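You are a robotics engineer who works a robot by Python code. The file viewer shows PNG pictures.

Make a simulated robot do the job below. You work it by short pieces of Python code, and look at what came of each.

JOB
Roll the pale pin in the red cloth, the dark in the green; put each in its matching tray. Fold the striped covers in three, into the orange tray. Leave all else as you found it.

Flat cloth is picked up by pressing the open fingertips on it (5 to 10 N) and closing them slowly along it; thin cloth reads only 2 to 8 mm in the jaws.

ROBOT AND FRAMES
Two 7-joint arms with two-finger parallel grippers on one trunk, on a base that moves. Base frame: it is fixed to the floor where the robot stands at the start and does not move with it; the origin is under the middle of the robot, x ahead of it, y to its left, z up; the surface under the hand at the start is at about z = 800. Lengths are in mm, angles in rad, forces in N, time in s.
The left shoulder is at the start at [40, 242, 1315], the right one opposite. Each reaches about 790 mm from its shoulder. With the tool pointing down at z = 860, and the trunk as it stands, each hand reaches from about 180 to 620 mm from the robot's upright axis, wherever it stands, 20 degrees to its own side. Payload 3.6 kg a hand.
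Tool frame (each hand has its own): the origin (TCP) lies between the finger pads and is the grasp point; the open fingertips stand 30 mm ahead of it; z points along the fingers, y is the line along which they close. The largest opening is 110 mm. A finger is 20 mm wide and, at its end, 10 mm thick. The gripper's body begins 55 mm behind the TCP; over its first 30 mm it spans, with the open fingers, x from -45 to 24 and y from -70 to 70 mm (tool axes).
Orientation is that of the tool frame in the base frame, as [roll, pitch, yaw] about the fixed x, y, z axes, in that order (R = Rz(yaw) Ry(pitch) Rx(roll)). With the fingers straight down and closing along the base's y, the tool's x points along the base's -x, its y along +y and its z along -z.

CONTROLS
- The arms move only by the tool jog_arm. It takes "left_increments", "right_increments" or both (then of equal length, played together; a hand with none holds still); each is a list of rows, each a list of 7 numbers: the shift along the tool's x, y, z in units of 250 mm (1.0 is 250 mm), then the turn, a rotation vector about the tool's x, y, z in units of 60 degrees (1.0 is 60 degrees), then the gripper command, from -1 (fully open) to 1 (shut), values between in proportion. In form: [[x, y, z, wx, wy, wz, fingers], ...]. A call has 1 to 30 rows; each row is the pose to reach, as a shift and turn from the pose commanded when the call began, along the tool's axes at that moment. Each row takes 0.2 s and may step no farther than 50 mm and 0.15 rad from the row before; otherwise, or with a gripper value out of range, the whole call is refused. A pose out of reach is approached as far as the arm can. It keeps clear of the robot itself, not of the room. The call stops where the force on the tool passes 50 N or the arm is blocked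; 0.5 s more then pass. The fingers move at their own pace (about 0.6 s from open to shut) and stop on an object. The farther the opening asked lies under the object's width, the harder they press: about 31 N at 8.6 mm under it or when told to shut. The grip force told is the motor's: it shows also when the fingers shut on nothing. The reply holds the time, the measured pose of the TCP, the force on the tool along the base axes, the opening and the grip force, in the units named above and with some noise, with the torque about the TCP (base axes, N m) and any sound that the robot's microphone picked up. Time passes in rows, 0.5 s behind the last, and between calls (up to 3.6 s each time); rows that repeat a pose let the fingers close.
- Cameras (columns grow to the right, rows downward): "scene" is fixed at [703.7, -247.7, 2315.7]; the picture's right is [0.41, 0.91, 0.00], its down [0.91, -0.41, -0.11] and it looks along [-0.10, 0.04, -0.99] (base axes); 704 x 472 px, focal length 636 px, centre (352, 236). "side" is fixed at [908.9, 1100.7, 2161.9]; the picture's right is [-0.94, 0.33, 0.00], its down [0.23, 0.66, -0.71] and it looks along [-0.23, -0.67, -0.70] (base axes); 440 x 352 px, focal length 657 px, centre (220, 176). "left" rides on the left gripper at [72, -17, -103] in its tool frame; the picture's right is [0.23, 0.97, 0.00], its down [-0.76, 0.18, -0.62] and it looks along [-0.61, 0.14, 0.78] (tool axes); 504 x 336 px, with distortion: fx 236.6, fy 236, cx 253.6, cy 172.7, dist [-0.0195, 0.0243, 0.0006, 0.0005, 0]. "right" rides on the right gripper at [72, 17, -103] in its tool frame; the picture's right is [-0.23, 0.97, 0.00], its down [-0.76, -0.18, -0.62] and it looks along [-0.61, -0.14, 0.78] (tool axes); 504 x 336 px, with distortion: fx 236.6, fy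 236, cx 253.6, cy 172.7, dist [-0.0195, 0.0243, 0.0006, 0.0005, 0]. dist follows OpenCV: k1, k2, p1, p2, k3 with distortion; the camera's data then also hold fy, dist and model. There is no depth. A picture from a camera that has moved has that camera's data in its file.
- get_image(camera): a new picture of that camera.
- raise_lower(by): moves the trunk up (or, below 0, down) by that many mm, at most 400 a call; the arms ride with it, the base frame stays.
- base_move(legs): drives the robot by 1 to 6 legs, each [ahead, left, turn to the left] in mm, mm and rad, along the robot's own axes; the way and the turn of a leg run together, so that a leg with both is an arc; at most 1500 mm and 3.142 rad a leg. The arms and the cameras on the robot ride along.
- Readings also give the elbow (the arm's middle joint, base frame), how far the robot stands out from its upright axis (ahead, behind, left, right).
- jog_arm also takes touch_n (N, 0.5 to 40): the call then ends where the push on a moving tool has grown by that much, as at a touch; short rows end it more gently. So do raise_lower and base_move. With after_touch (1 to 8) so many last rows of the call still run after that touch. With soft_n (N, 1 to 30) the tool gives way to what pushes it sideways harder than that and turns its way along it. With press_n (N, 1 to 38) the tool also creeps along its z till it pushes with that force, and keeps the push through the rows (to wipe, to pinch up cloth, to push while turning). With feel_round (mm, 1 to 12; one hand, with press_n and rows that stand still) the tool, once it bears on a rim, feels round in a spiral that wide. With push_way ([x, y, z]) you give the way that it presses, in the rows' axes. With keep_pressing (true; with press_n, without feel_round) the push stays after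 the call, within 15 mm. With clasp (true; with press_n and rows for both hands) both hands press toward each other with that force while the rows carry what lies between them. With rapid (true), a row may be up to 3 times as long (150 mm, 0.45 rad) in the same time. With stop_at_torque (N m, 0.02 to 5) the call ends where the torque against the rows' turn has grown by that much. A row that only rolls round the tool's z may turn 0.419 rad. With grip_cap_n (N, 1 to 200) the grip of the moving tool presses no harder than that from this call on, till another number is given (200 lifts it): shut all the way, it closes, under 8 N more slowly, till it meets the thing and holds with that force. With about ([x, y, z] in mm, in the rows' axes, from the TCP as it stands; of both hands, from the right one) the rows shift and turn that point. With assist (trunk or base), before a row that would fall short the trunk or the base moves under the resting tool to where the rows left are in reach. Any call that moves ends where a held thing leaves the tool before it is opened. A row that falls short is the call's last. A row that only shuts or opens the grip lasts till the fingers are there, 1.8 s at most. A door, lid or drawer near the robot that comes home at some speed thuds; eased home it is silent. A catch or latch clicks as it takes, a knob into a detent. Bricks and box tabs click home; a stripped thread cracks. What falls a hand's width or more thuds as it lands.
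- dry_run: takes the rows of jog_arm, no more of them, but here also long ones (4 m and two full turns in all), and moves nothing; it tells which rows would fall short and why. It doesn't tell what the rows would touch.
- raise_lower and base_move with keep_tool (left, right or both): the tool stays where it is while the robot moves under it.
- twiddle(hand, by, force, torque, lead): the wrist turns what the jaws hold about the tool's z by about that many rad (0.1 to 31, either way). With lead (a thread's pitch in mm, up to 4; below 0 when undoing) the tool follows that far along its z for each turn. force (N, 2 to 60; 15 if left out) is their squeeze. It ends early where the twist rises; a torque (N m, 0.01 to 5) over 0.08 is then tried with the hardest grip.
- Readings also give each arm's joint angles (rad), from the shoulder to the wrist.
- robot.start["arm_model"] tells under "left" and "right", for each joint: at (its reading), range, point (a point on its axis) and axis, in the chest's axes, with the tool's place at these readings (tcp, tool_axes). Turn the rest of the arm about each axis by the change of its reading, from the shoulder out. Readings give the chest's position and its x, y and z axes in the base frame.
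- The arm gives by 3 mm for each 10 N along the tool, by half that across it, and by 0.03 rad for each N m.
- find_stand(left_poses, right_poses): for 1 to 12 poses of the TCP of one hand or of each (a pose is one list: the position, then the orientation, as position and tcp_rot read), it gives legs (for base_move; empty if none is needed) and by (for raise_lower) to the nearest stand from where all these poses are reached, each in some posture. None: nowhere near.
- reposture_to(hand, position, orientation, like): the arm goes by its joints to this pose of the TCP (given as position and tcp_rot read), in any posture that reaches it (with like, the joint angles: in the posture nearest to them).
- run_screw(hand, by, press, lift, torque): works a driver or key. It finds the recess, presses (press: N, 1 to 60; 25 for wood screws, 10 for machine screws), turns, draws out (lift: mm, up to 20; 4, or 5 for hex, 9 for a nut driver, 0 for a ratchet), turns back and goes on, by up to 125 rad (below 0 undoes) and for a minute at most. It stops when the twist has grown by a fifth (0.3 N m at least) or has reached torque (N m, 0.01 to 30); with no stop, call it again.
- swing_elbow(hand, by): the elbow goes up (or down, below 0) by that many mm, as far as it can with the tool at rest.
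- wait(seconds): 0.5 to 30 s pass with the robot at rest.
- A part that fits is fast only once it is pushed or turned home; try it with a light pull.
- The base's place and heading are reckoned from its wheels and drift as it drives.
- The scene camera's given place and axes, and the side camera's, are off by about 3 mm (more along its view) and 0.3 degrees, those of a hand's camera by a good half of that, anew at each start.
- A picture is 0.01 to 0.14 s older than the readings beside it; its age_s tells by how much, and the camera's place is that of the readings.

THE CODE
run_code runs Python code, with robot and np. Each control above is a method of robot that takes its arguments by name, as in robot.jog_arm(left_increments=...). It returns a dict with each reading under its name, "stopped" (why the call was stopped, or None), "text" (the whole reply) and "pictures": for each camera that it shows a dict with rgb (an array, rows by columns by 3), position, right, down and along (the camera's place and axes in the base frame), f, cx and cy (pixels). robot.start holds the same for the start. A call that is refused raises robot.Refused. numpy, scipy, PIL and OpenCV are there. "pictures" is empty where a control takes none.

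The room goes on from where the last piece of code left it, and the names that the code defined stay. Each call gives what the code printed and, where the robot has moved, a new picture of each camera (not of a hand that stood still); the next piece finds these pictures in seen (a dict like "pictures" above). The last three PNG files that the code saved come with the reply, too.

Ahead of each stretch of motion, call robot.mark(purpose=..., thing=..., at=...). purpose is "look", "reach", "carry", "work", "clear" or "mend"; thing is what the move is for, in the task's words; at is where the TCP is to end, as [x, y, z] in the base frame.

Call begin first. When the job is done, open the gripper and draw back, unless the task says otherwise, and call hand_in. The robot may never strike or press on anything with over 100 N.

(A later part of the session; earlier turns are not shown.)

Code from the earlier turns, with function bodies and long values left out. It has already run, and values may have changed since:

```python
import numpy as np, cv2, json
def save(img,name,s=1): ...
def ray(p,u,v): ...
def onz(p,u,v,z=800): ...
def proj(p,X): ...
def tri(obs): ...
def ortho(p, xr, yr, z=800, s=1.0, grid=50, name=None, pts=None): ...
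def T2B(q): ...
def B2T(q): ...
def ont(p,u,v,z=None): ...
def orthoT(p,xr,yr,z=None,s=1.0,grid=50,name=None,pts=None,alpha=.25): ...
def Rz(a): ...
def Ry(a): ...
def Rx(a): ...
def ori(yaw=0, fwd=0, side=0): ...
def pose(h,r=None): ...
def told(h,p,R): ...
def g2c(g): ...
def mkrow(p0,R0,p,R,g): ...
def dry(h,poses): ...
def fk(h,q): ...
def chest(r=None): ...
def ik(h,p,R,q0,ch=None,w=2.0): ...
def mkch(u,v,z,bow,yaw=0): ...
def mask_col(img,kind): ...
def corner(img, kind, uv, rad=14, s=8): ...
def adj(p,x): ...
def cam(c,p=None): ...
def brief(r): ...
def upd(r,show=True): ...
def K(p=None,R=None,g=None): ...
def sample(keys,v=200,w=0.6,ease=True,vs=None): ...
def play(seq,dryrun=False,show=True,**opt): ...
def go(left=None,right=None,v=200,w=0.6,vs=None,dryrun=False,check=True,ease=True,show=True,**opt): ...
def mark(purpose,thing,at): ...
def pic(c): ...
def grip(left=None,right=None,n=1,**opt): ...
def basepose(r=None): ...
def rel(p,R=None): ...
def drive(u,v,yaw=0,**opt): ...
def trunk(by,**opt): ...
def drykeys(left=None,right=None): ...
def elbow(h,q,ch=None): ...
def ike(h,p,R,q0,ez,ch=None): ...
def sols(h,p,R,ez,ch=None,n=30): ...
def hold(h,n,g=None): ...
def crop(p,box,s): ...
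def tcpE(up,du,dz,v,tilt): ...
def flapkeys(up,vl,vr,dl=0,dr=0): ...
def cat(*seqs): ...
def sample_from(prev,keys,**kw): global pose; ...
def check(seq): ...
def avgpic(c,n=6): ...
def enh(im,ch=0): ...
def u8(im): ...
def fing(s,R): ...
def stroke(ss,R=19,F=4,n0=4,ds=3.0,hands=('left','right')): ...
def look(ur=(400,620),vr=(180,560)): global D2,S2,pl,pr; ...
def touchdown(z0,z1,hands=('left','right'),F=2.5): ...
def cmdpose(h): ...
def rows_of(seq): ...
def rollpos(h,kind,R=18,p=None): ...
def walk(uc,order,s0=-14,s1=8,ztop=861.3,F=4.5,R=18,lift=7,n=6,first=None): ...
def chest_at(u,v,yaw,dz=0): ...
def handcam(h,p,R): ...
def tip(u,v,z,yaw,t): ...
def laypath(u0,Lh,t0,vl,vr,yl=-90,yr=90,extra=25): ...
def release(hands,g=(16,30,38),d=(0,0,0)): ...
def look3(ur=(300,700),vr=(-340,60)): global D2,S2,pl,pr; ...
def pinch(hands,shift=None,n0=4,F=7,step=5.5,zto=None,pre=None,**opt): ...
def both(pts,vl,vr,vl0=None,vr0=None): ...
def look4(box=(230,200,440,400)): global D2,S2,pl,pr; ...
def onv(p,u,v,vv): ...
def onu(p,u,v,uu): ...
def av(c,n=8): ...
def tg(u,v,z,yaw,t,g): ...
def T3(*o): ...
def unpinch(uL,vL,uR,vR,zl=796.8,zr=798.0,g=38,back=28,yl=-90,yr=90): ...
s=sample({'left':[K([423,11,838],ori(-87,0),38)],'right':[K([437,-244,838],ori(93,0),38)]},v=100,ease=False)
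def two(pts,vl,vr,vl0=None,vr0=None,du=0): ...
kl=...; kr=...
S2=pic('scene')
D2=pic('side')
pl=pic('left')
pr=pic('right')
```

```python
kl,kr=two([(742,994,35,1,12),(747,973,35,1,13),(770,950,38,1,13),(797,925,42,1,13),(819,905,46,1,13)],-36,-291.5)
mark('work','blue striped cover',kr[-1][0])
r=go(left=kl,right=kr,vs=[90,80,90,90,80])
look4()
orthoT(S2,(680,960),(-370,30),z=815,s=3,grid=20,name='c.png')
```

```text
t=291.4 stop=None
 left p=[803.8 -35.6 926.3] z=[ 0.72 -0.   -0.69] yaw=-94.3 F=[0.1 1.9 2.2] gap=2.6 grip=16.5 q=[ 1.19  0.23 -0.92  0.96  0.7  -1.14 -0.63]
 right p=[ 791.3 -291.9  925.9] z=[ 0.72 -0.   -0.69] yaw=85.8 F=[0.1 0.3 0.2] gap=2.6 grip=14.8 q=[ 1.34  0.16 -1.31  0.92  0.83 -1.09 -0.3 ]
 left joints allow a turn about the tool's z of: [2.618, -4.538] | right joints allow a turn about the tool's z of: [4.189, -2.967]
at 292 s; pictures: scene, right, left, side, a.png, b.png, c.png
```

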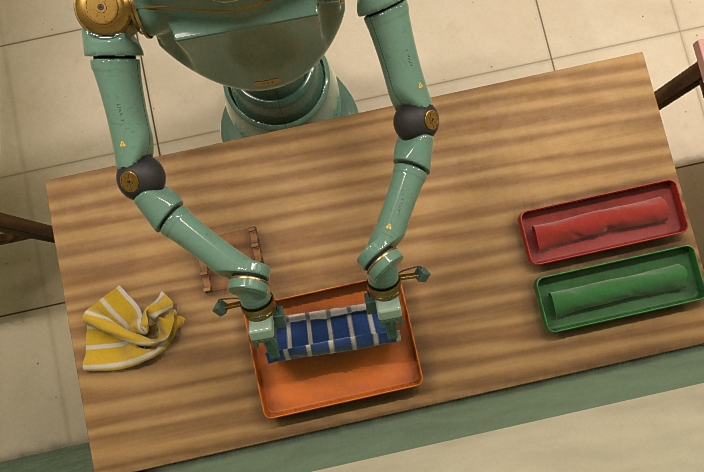

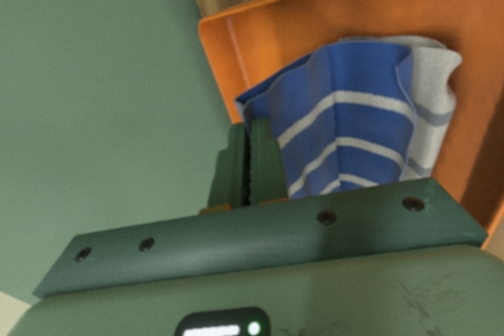

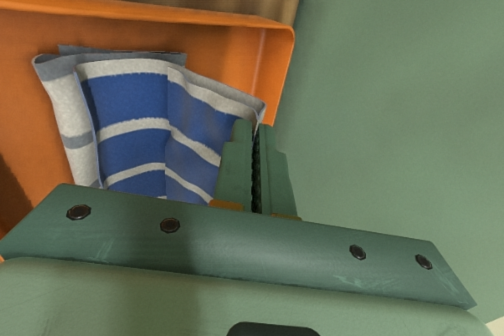

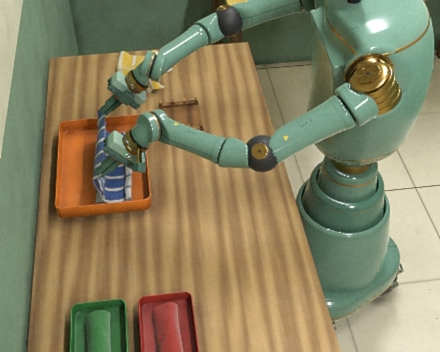

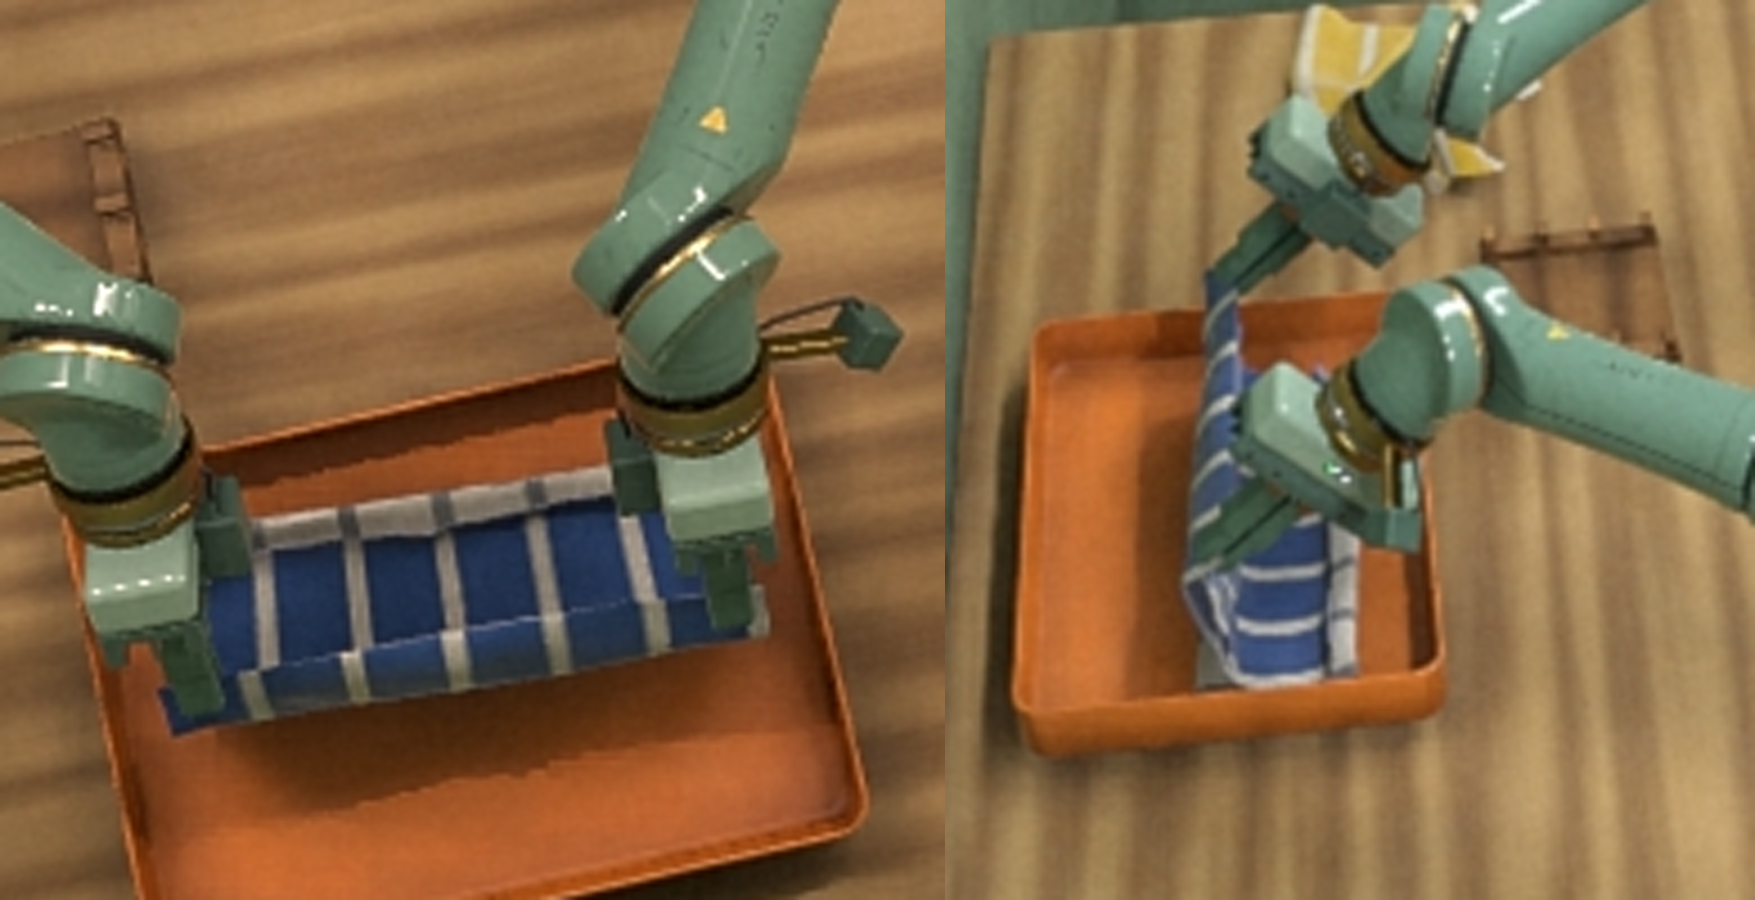

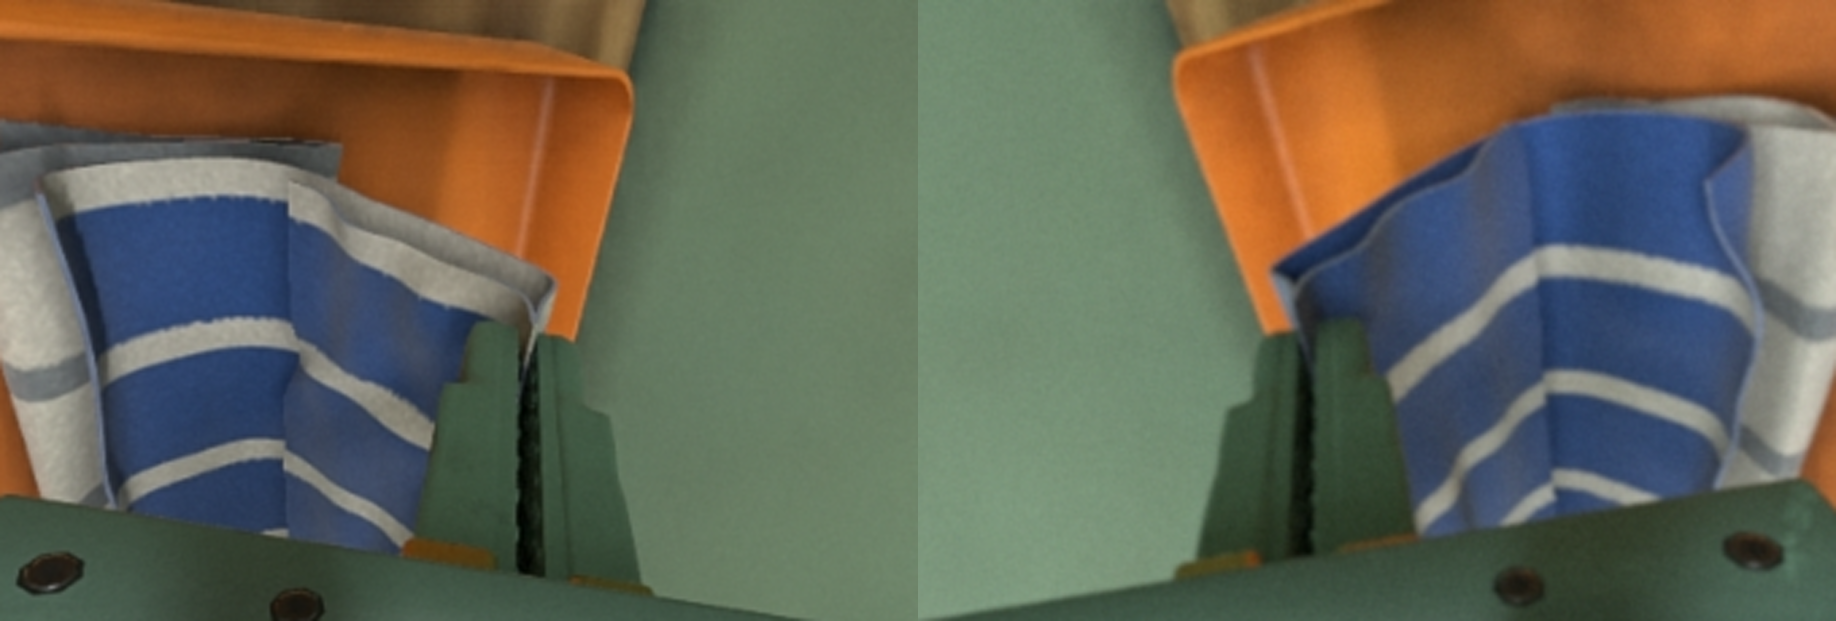

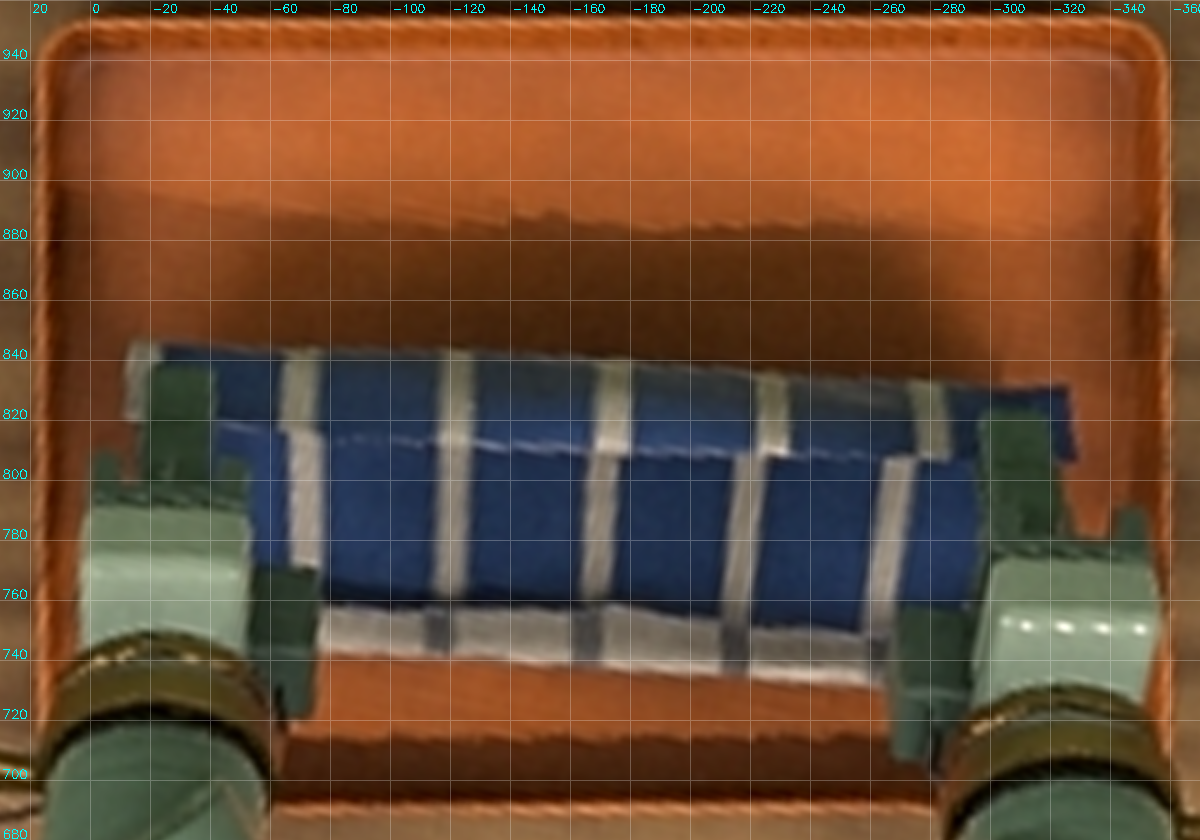

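```python
pl=av('left');pr=av('right');D2=av('side');S2=av('scene')
save(np.hstack([crop(pl,(20,30,280,200),3.5),crop(pr,(224,20,484,190),3.5)]),'a.png')
save(crop(D2,(85,150,145,210),16),'b.png')
print(pl['position'],B2T(pl['position']),B2T(pr['position']))
```

```text
[ 712.74 -109.49  988.  ] [720.13  37.27 988.  ] [ 701.59 -362.42  981.8 ]
at 292 s; pictures: a.png, b.png
```

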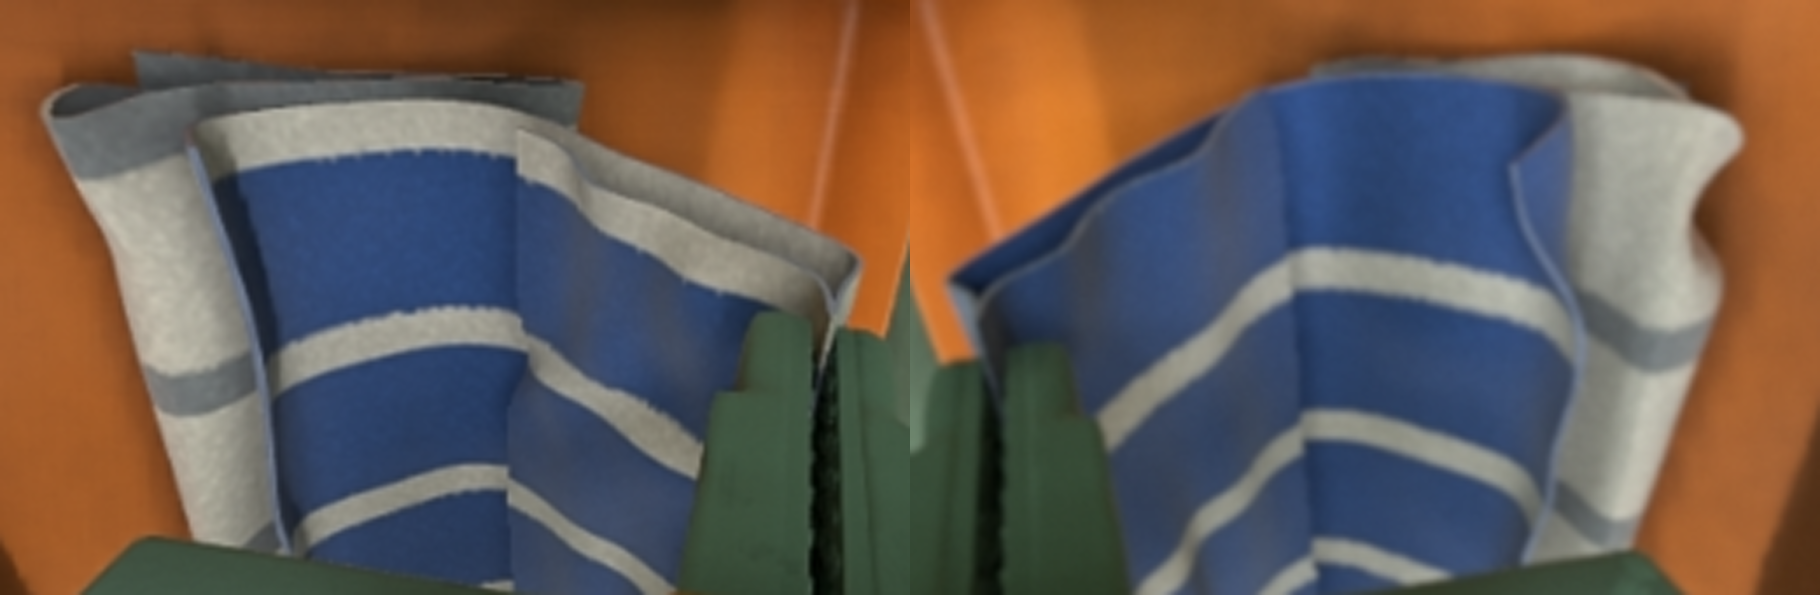

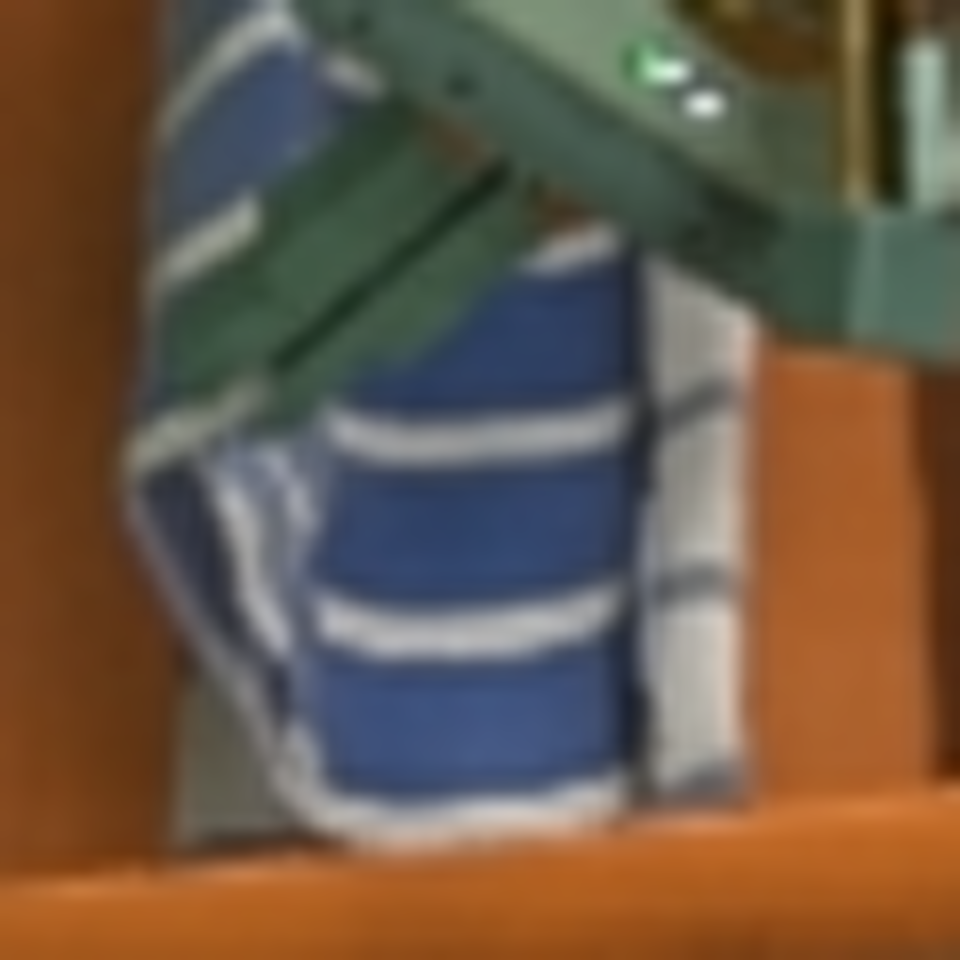

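```python
kl,kr=two([(822,950,46,1,13)],-36,-291.5)
mark('mend','blue striped cover',kr[-1][0])
r=go(left=kl,right=kr,v=70)
pl=av('left',3);pr=av('right',3);D2=av('side',3);S2=av('scene',3)
save(np.hstack([crop(pl,(20,10,280,200),3.5),crop(pr,(224,0,484,190),3.5)]),'a.png')
save(crop(D2,(85,140,145,210),14),'b.png')
orthoT(S2,(680,900),(-370,30),z=815,s=3,grid=20,name='c.png')
```

```text
t=293.2 stop=None
 left p=[807.1 -35.9 971. ] z=[ 0.72 -0.   -0.69] yaw=-94.1 F=[0.5 1.6 2.1] gap=2.6 grip=16.9 q=[ 1.24  0.24 -0.88  1.01  0.77 -1.26 -0.62]
 right p=[ 793.9 -290.9  970.7] z=[ 0.72 -0.   -0.7 ] yaw=85.6 F=[ 0.2  0.2 -0.4] gap=2.6 grip=14.8 q=[ 1.4   0.17 -1.26  0.97  0.92 -1.2  -0.31]
 left joints allow a turn about the tool's z of: [2.618, -4.363] | right joints allow a turn about the tool's z of: [4.014, -2.793]
at 294 s; pictures: scene, right, left, side, a.png, b.png, c.png
```

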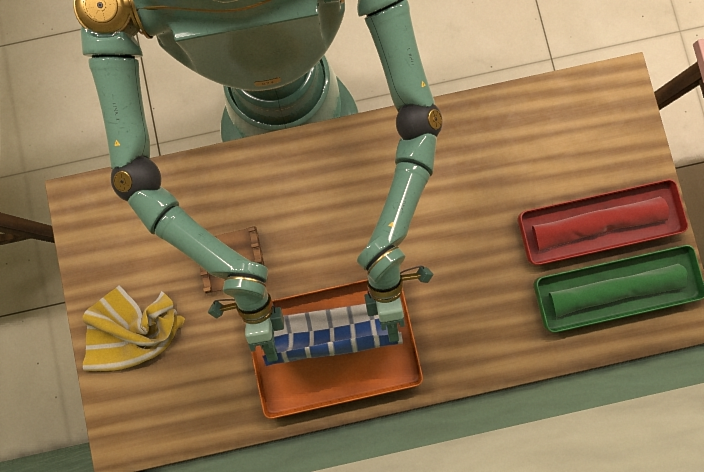

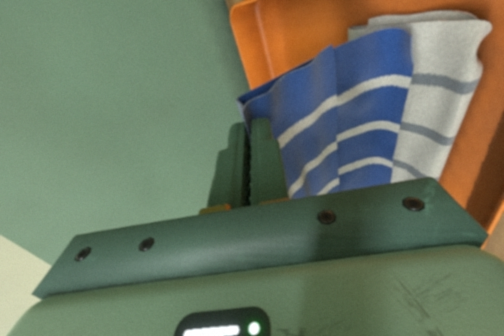

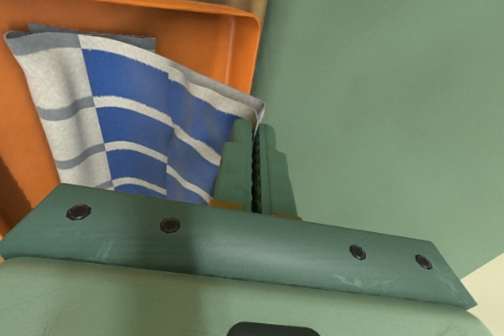

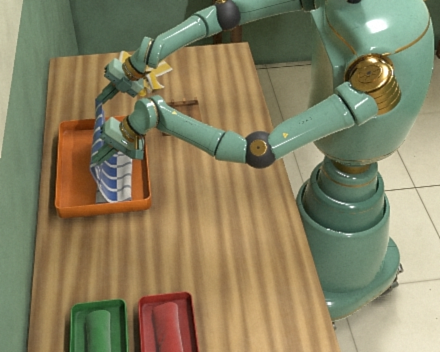

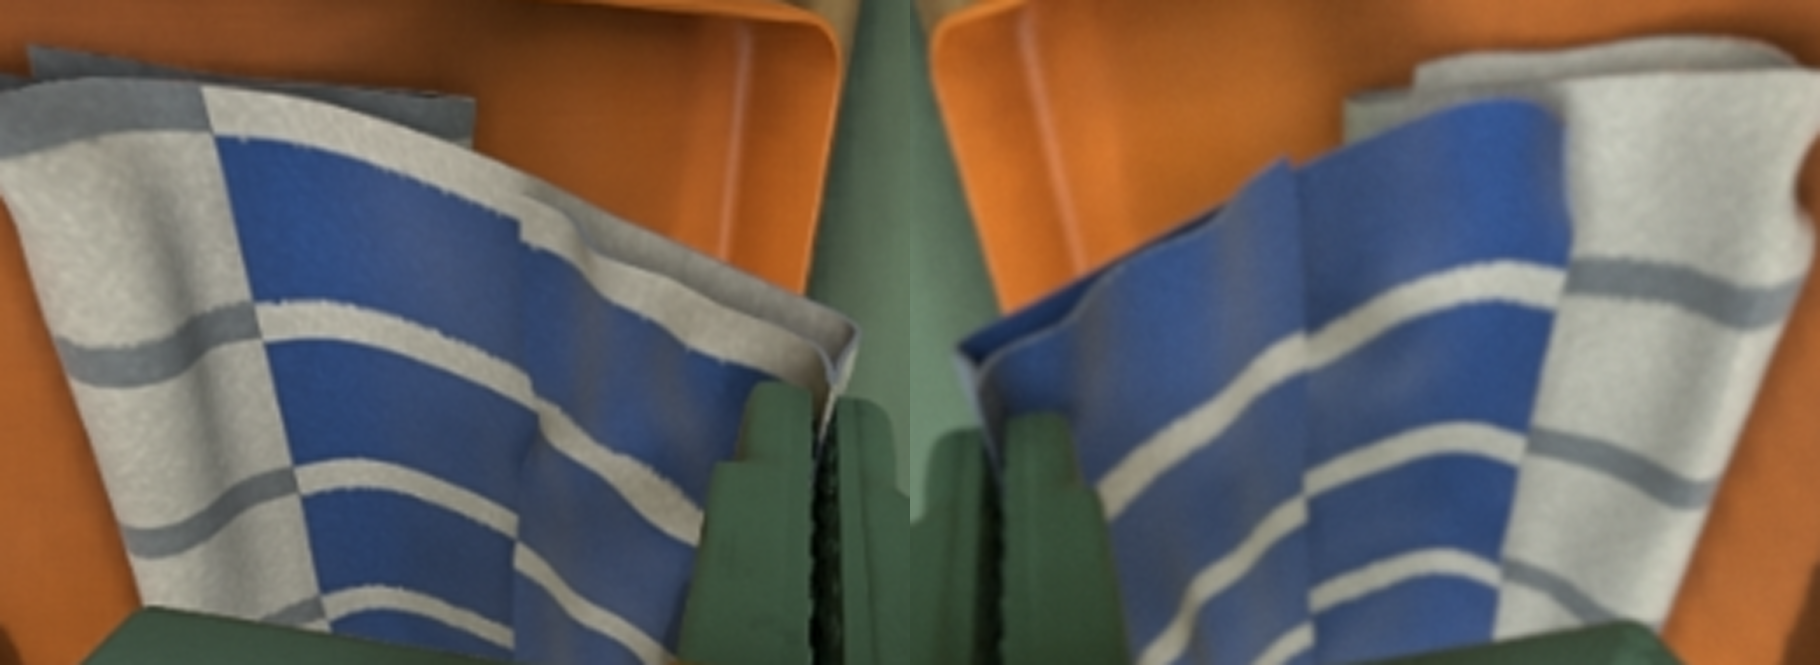

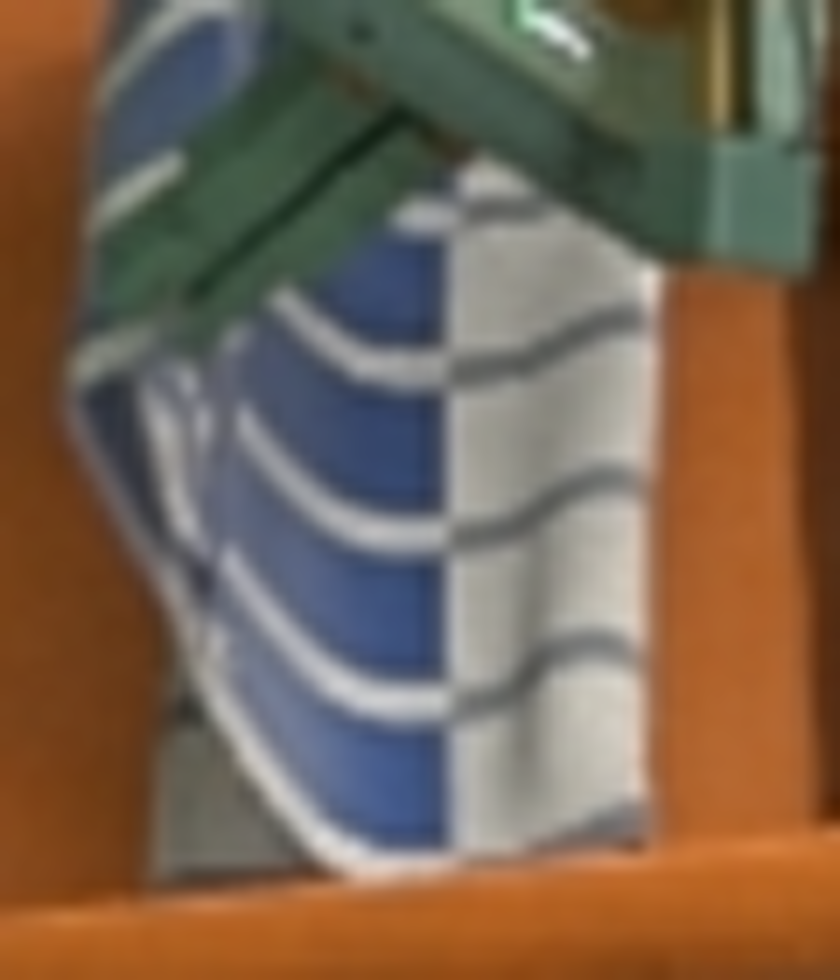

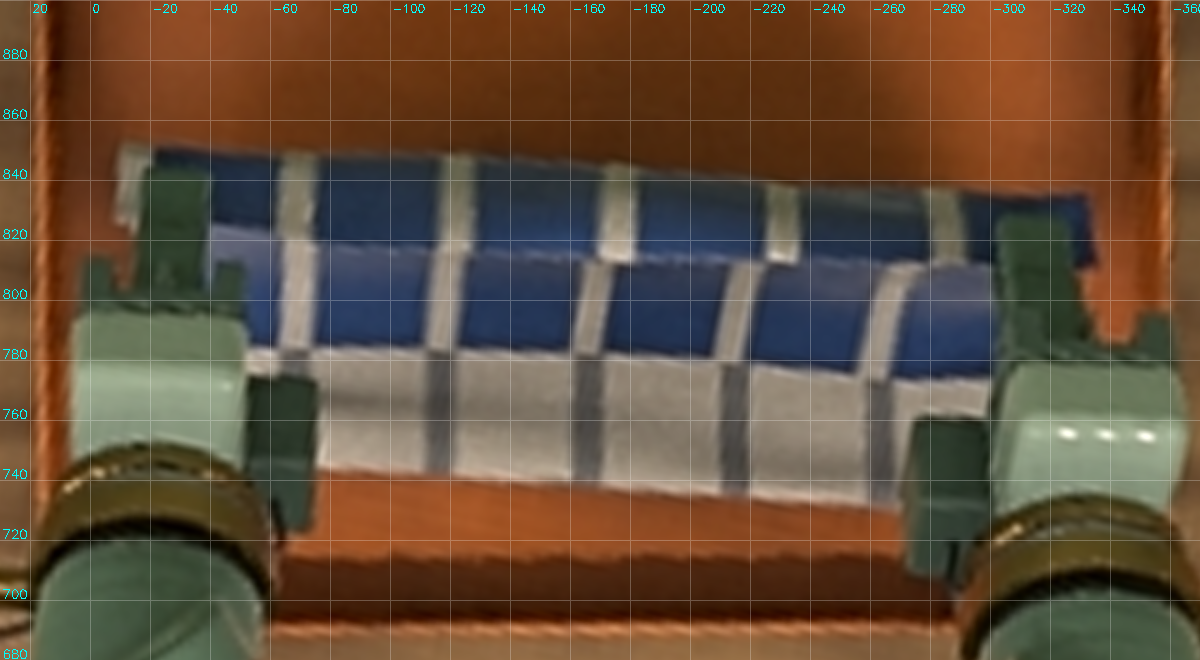

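```python
kl,kr=two([(803,983,42,1,13),(768,1008,37,1,13),(730,1006,35,1,12)],-36,-291.5)
s1=sample({'left':kl,'right':kr},v=80)
kl,kr=two([(728,992,35,1,12),(733,973,35,1,13),(756,950,37,1,13),(783,925,41,1,13),(805,905,45,1,13)],-36,-291.5)
s2=sample_from(s1,{'left':kl,'right':kr},vs=[35,50,80,90,80])
check(cat(s1,s2))
mark('mend','blue striped cover',kr[-1][0])
r=play(cat(s1,s2))
pl=av('left',3);pr=av('right',3);D2=av('side',3);S2=av('scene',3)
save(np.hstack([crop(pl,(20,10,280,200),3.5),crop(pr,(224,0,484,190),3.5)]),'a.png')
save(crop(D2,(85,140,145,210),14),'b.png')
orthoT(S2,(680,900),(-370,30),z=815,s=3,grid=20,name='c.png')
```

```text
t=297.9 stop=None
 left p=[789.9 -35.8 926.6] z=[ 0.7   0.   -0.71] yaw=-94.1 F=[0.2 1.6 1.8] gap=2.6 grip=16.9 q=[ 1.15  0.25 -0.89  1.05  0.72 -1.24 -0.59]
 right p=[ 776.9 -291.3  926.7] z=[ 0.71  0.   -0.71] yaw=86.0 F=[0.3 0.5 0. ] gap=2.6 grip=14.5 q=[ 1.32  0.2  -1.29  1.02  0.86 -1.16 -0.26]
 left joints allow a turn about the tool's z of: [2.793, -4.363] | right joints allow a turn about the tool's z of: [4.189, -2.967]
at 298 s; pictures: scene, right, left, side, a.png, b.png, c.png
```

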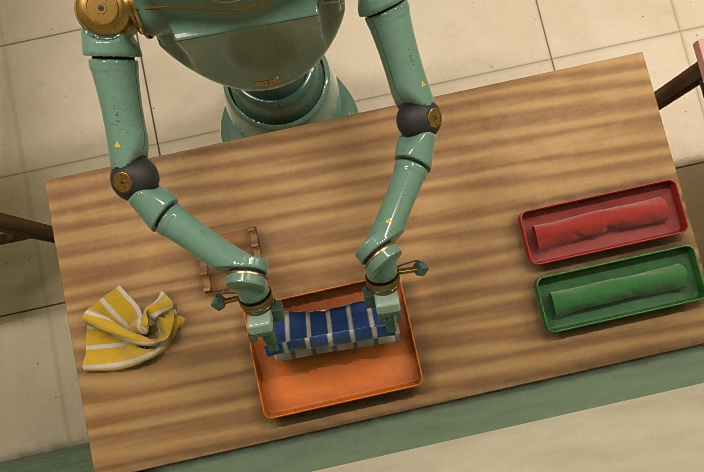

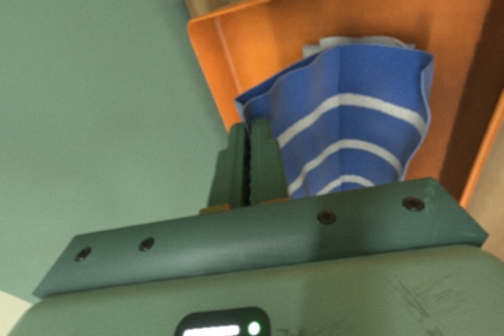

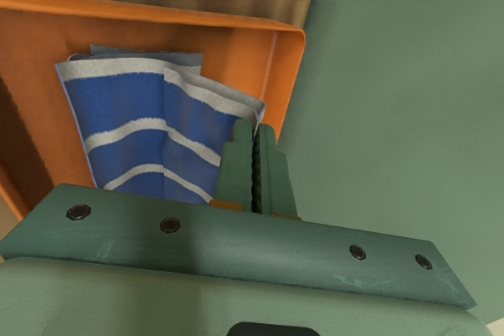

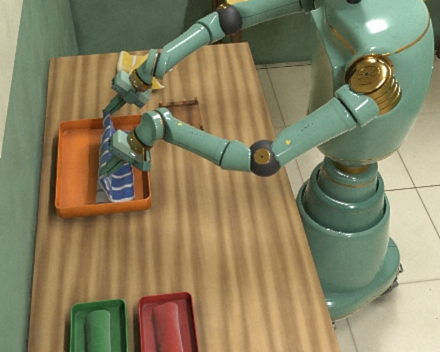

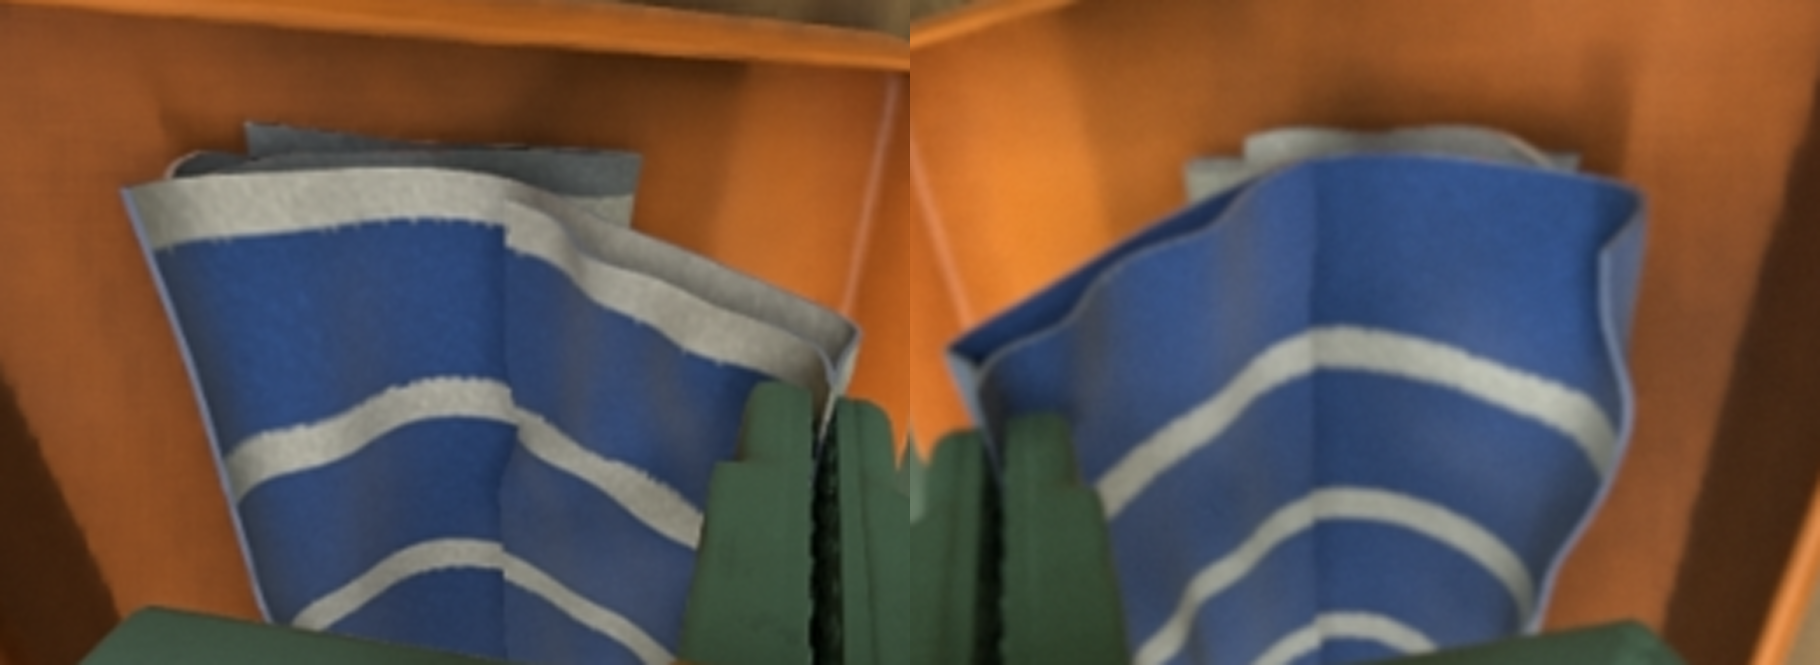

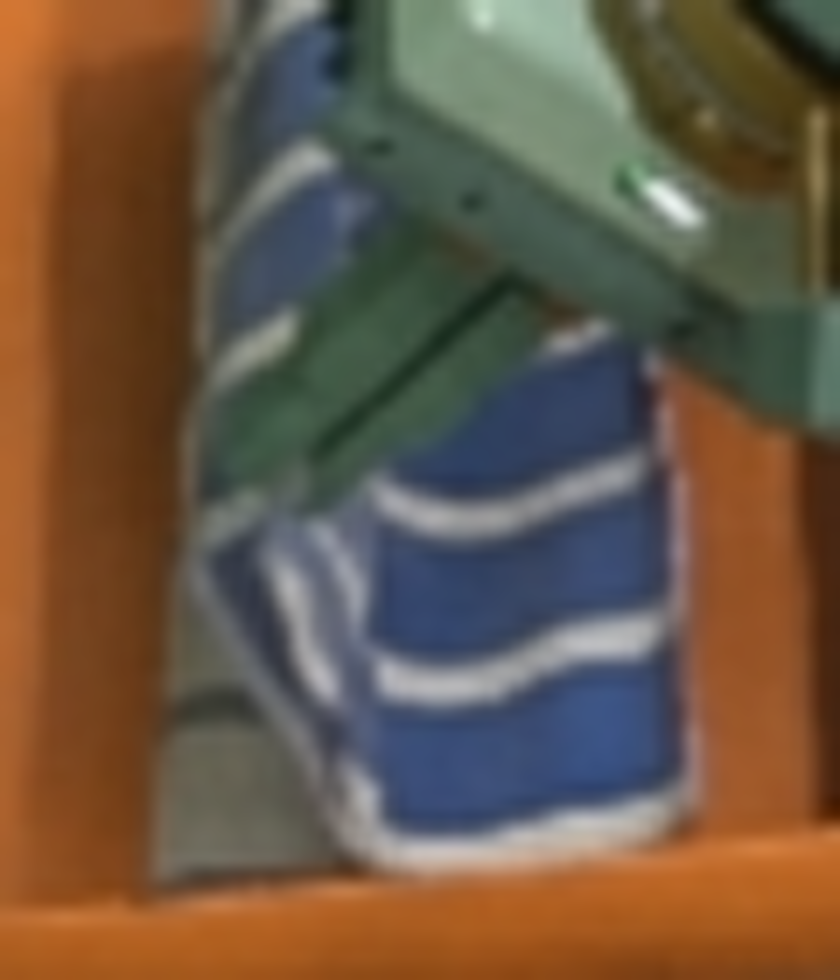

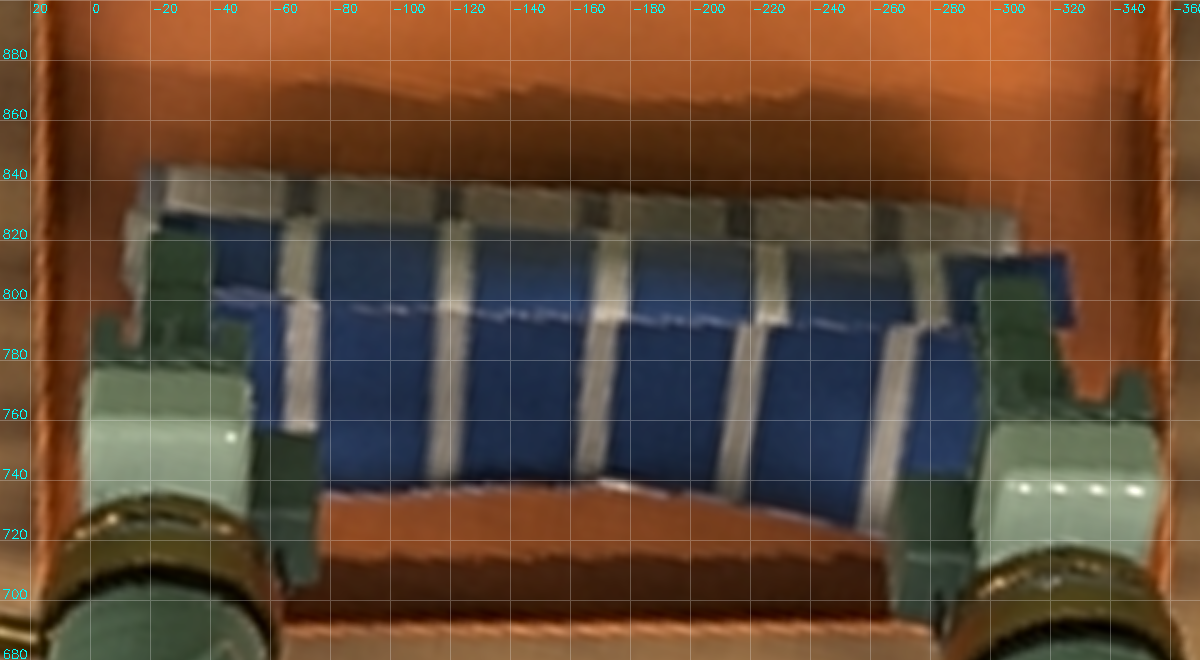

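```python
kl,kr=two([(824,903,47,1,13),(823,888,48,1,13)],-36,-291.5)
mark('work','blue striped cover',kr[-1][0])
r=go(left=kl,right=kr,vs=[45,35],ease=False)
def look5():
    global pl,pr,D2,S2
    pl=av('left',3);pr=av('right',3);D2=av('side',3);S2=av('scene',3)
    save(np.hstack([crop(pl,(20,10,300,200),3.3),crop(pr,(204,10,484,200),3.3)]),'a.png')
    save(crop(D2,(85,120,155,210),11),'b.png')
    orthoT(S2,(680,900),(-370,30),z=820,s=3,grid=20,name='c.png')
look5()
```

```text
t=299.6 stop=None
 left p=[807.3 -35.9 909.2] z=[ 0.74  0.   -0.67] yaw=-94.2 F=[0.2 1.8 2.3] gap=2.6 grip=16.9 q=[ 1.16  0.21 -0.92  0.91  0.62 -1.06 -0.63]
 right p=[ 794.4 -291.7  907.9] z=[ 0.74  0.   -0.67] yaw=85.9 F=[0.2 0.  0.3] gap=2.6 grip=14.9 q=[ 1.31  0.14 -1.31  0.87  0.75 -1.01 -0.3 ]
 left joints allow a turn about the tool's z of: [2.793, -4.538] | right joints allow a turn about the tool's z of: [4.189, -3.142]
at 300 s; pictures: scene, right, left, side, a.png, b.png, c.png
```

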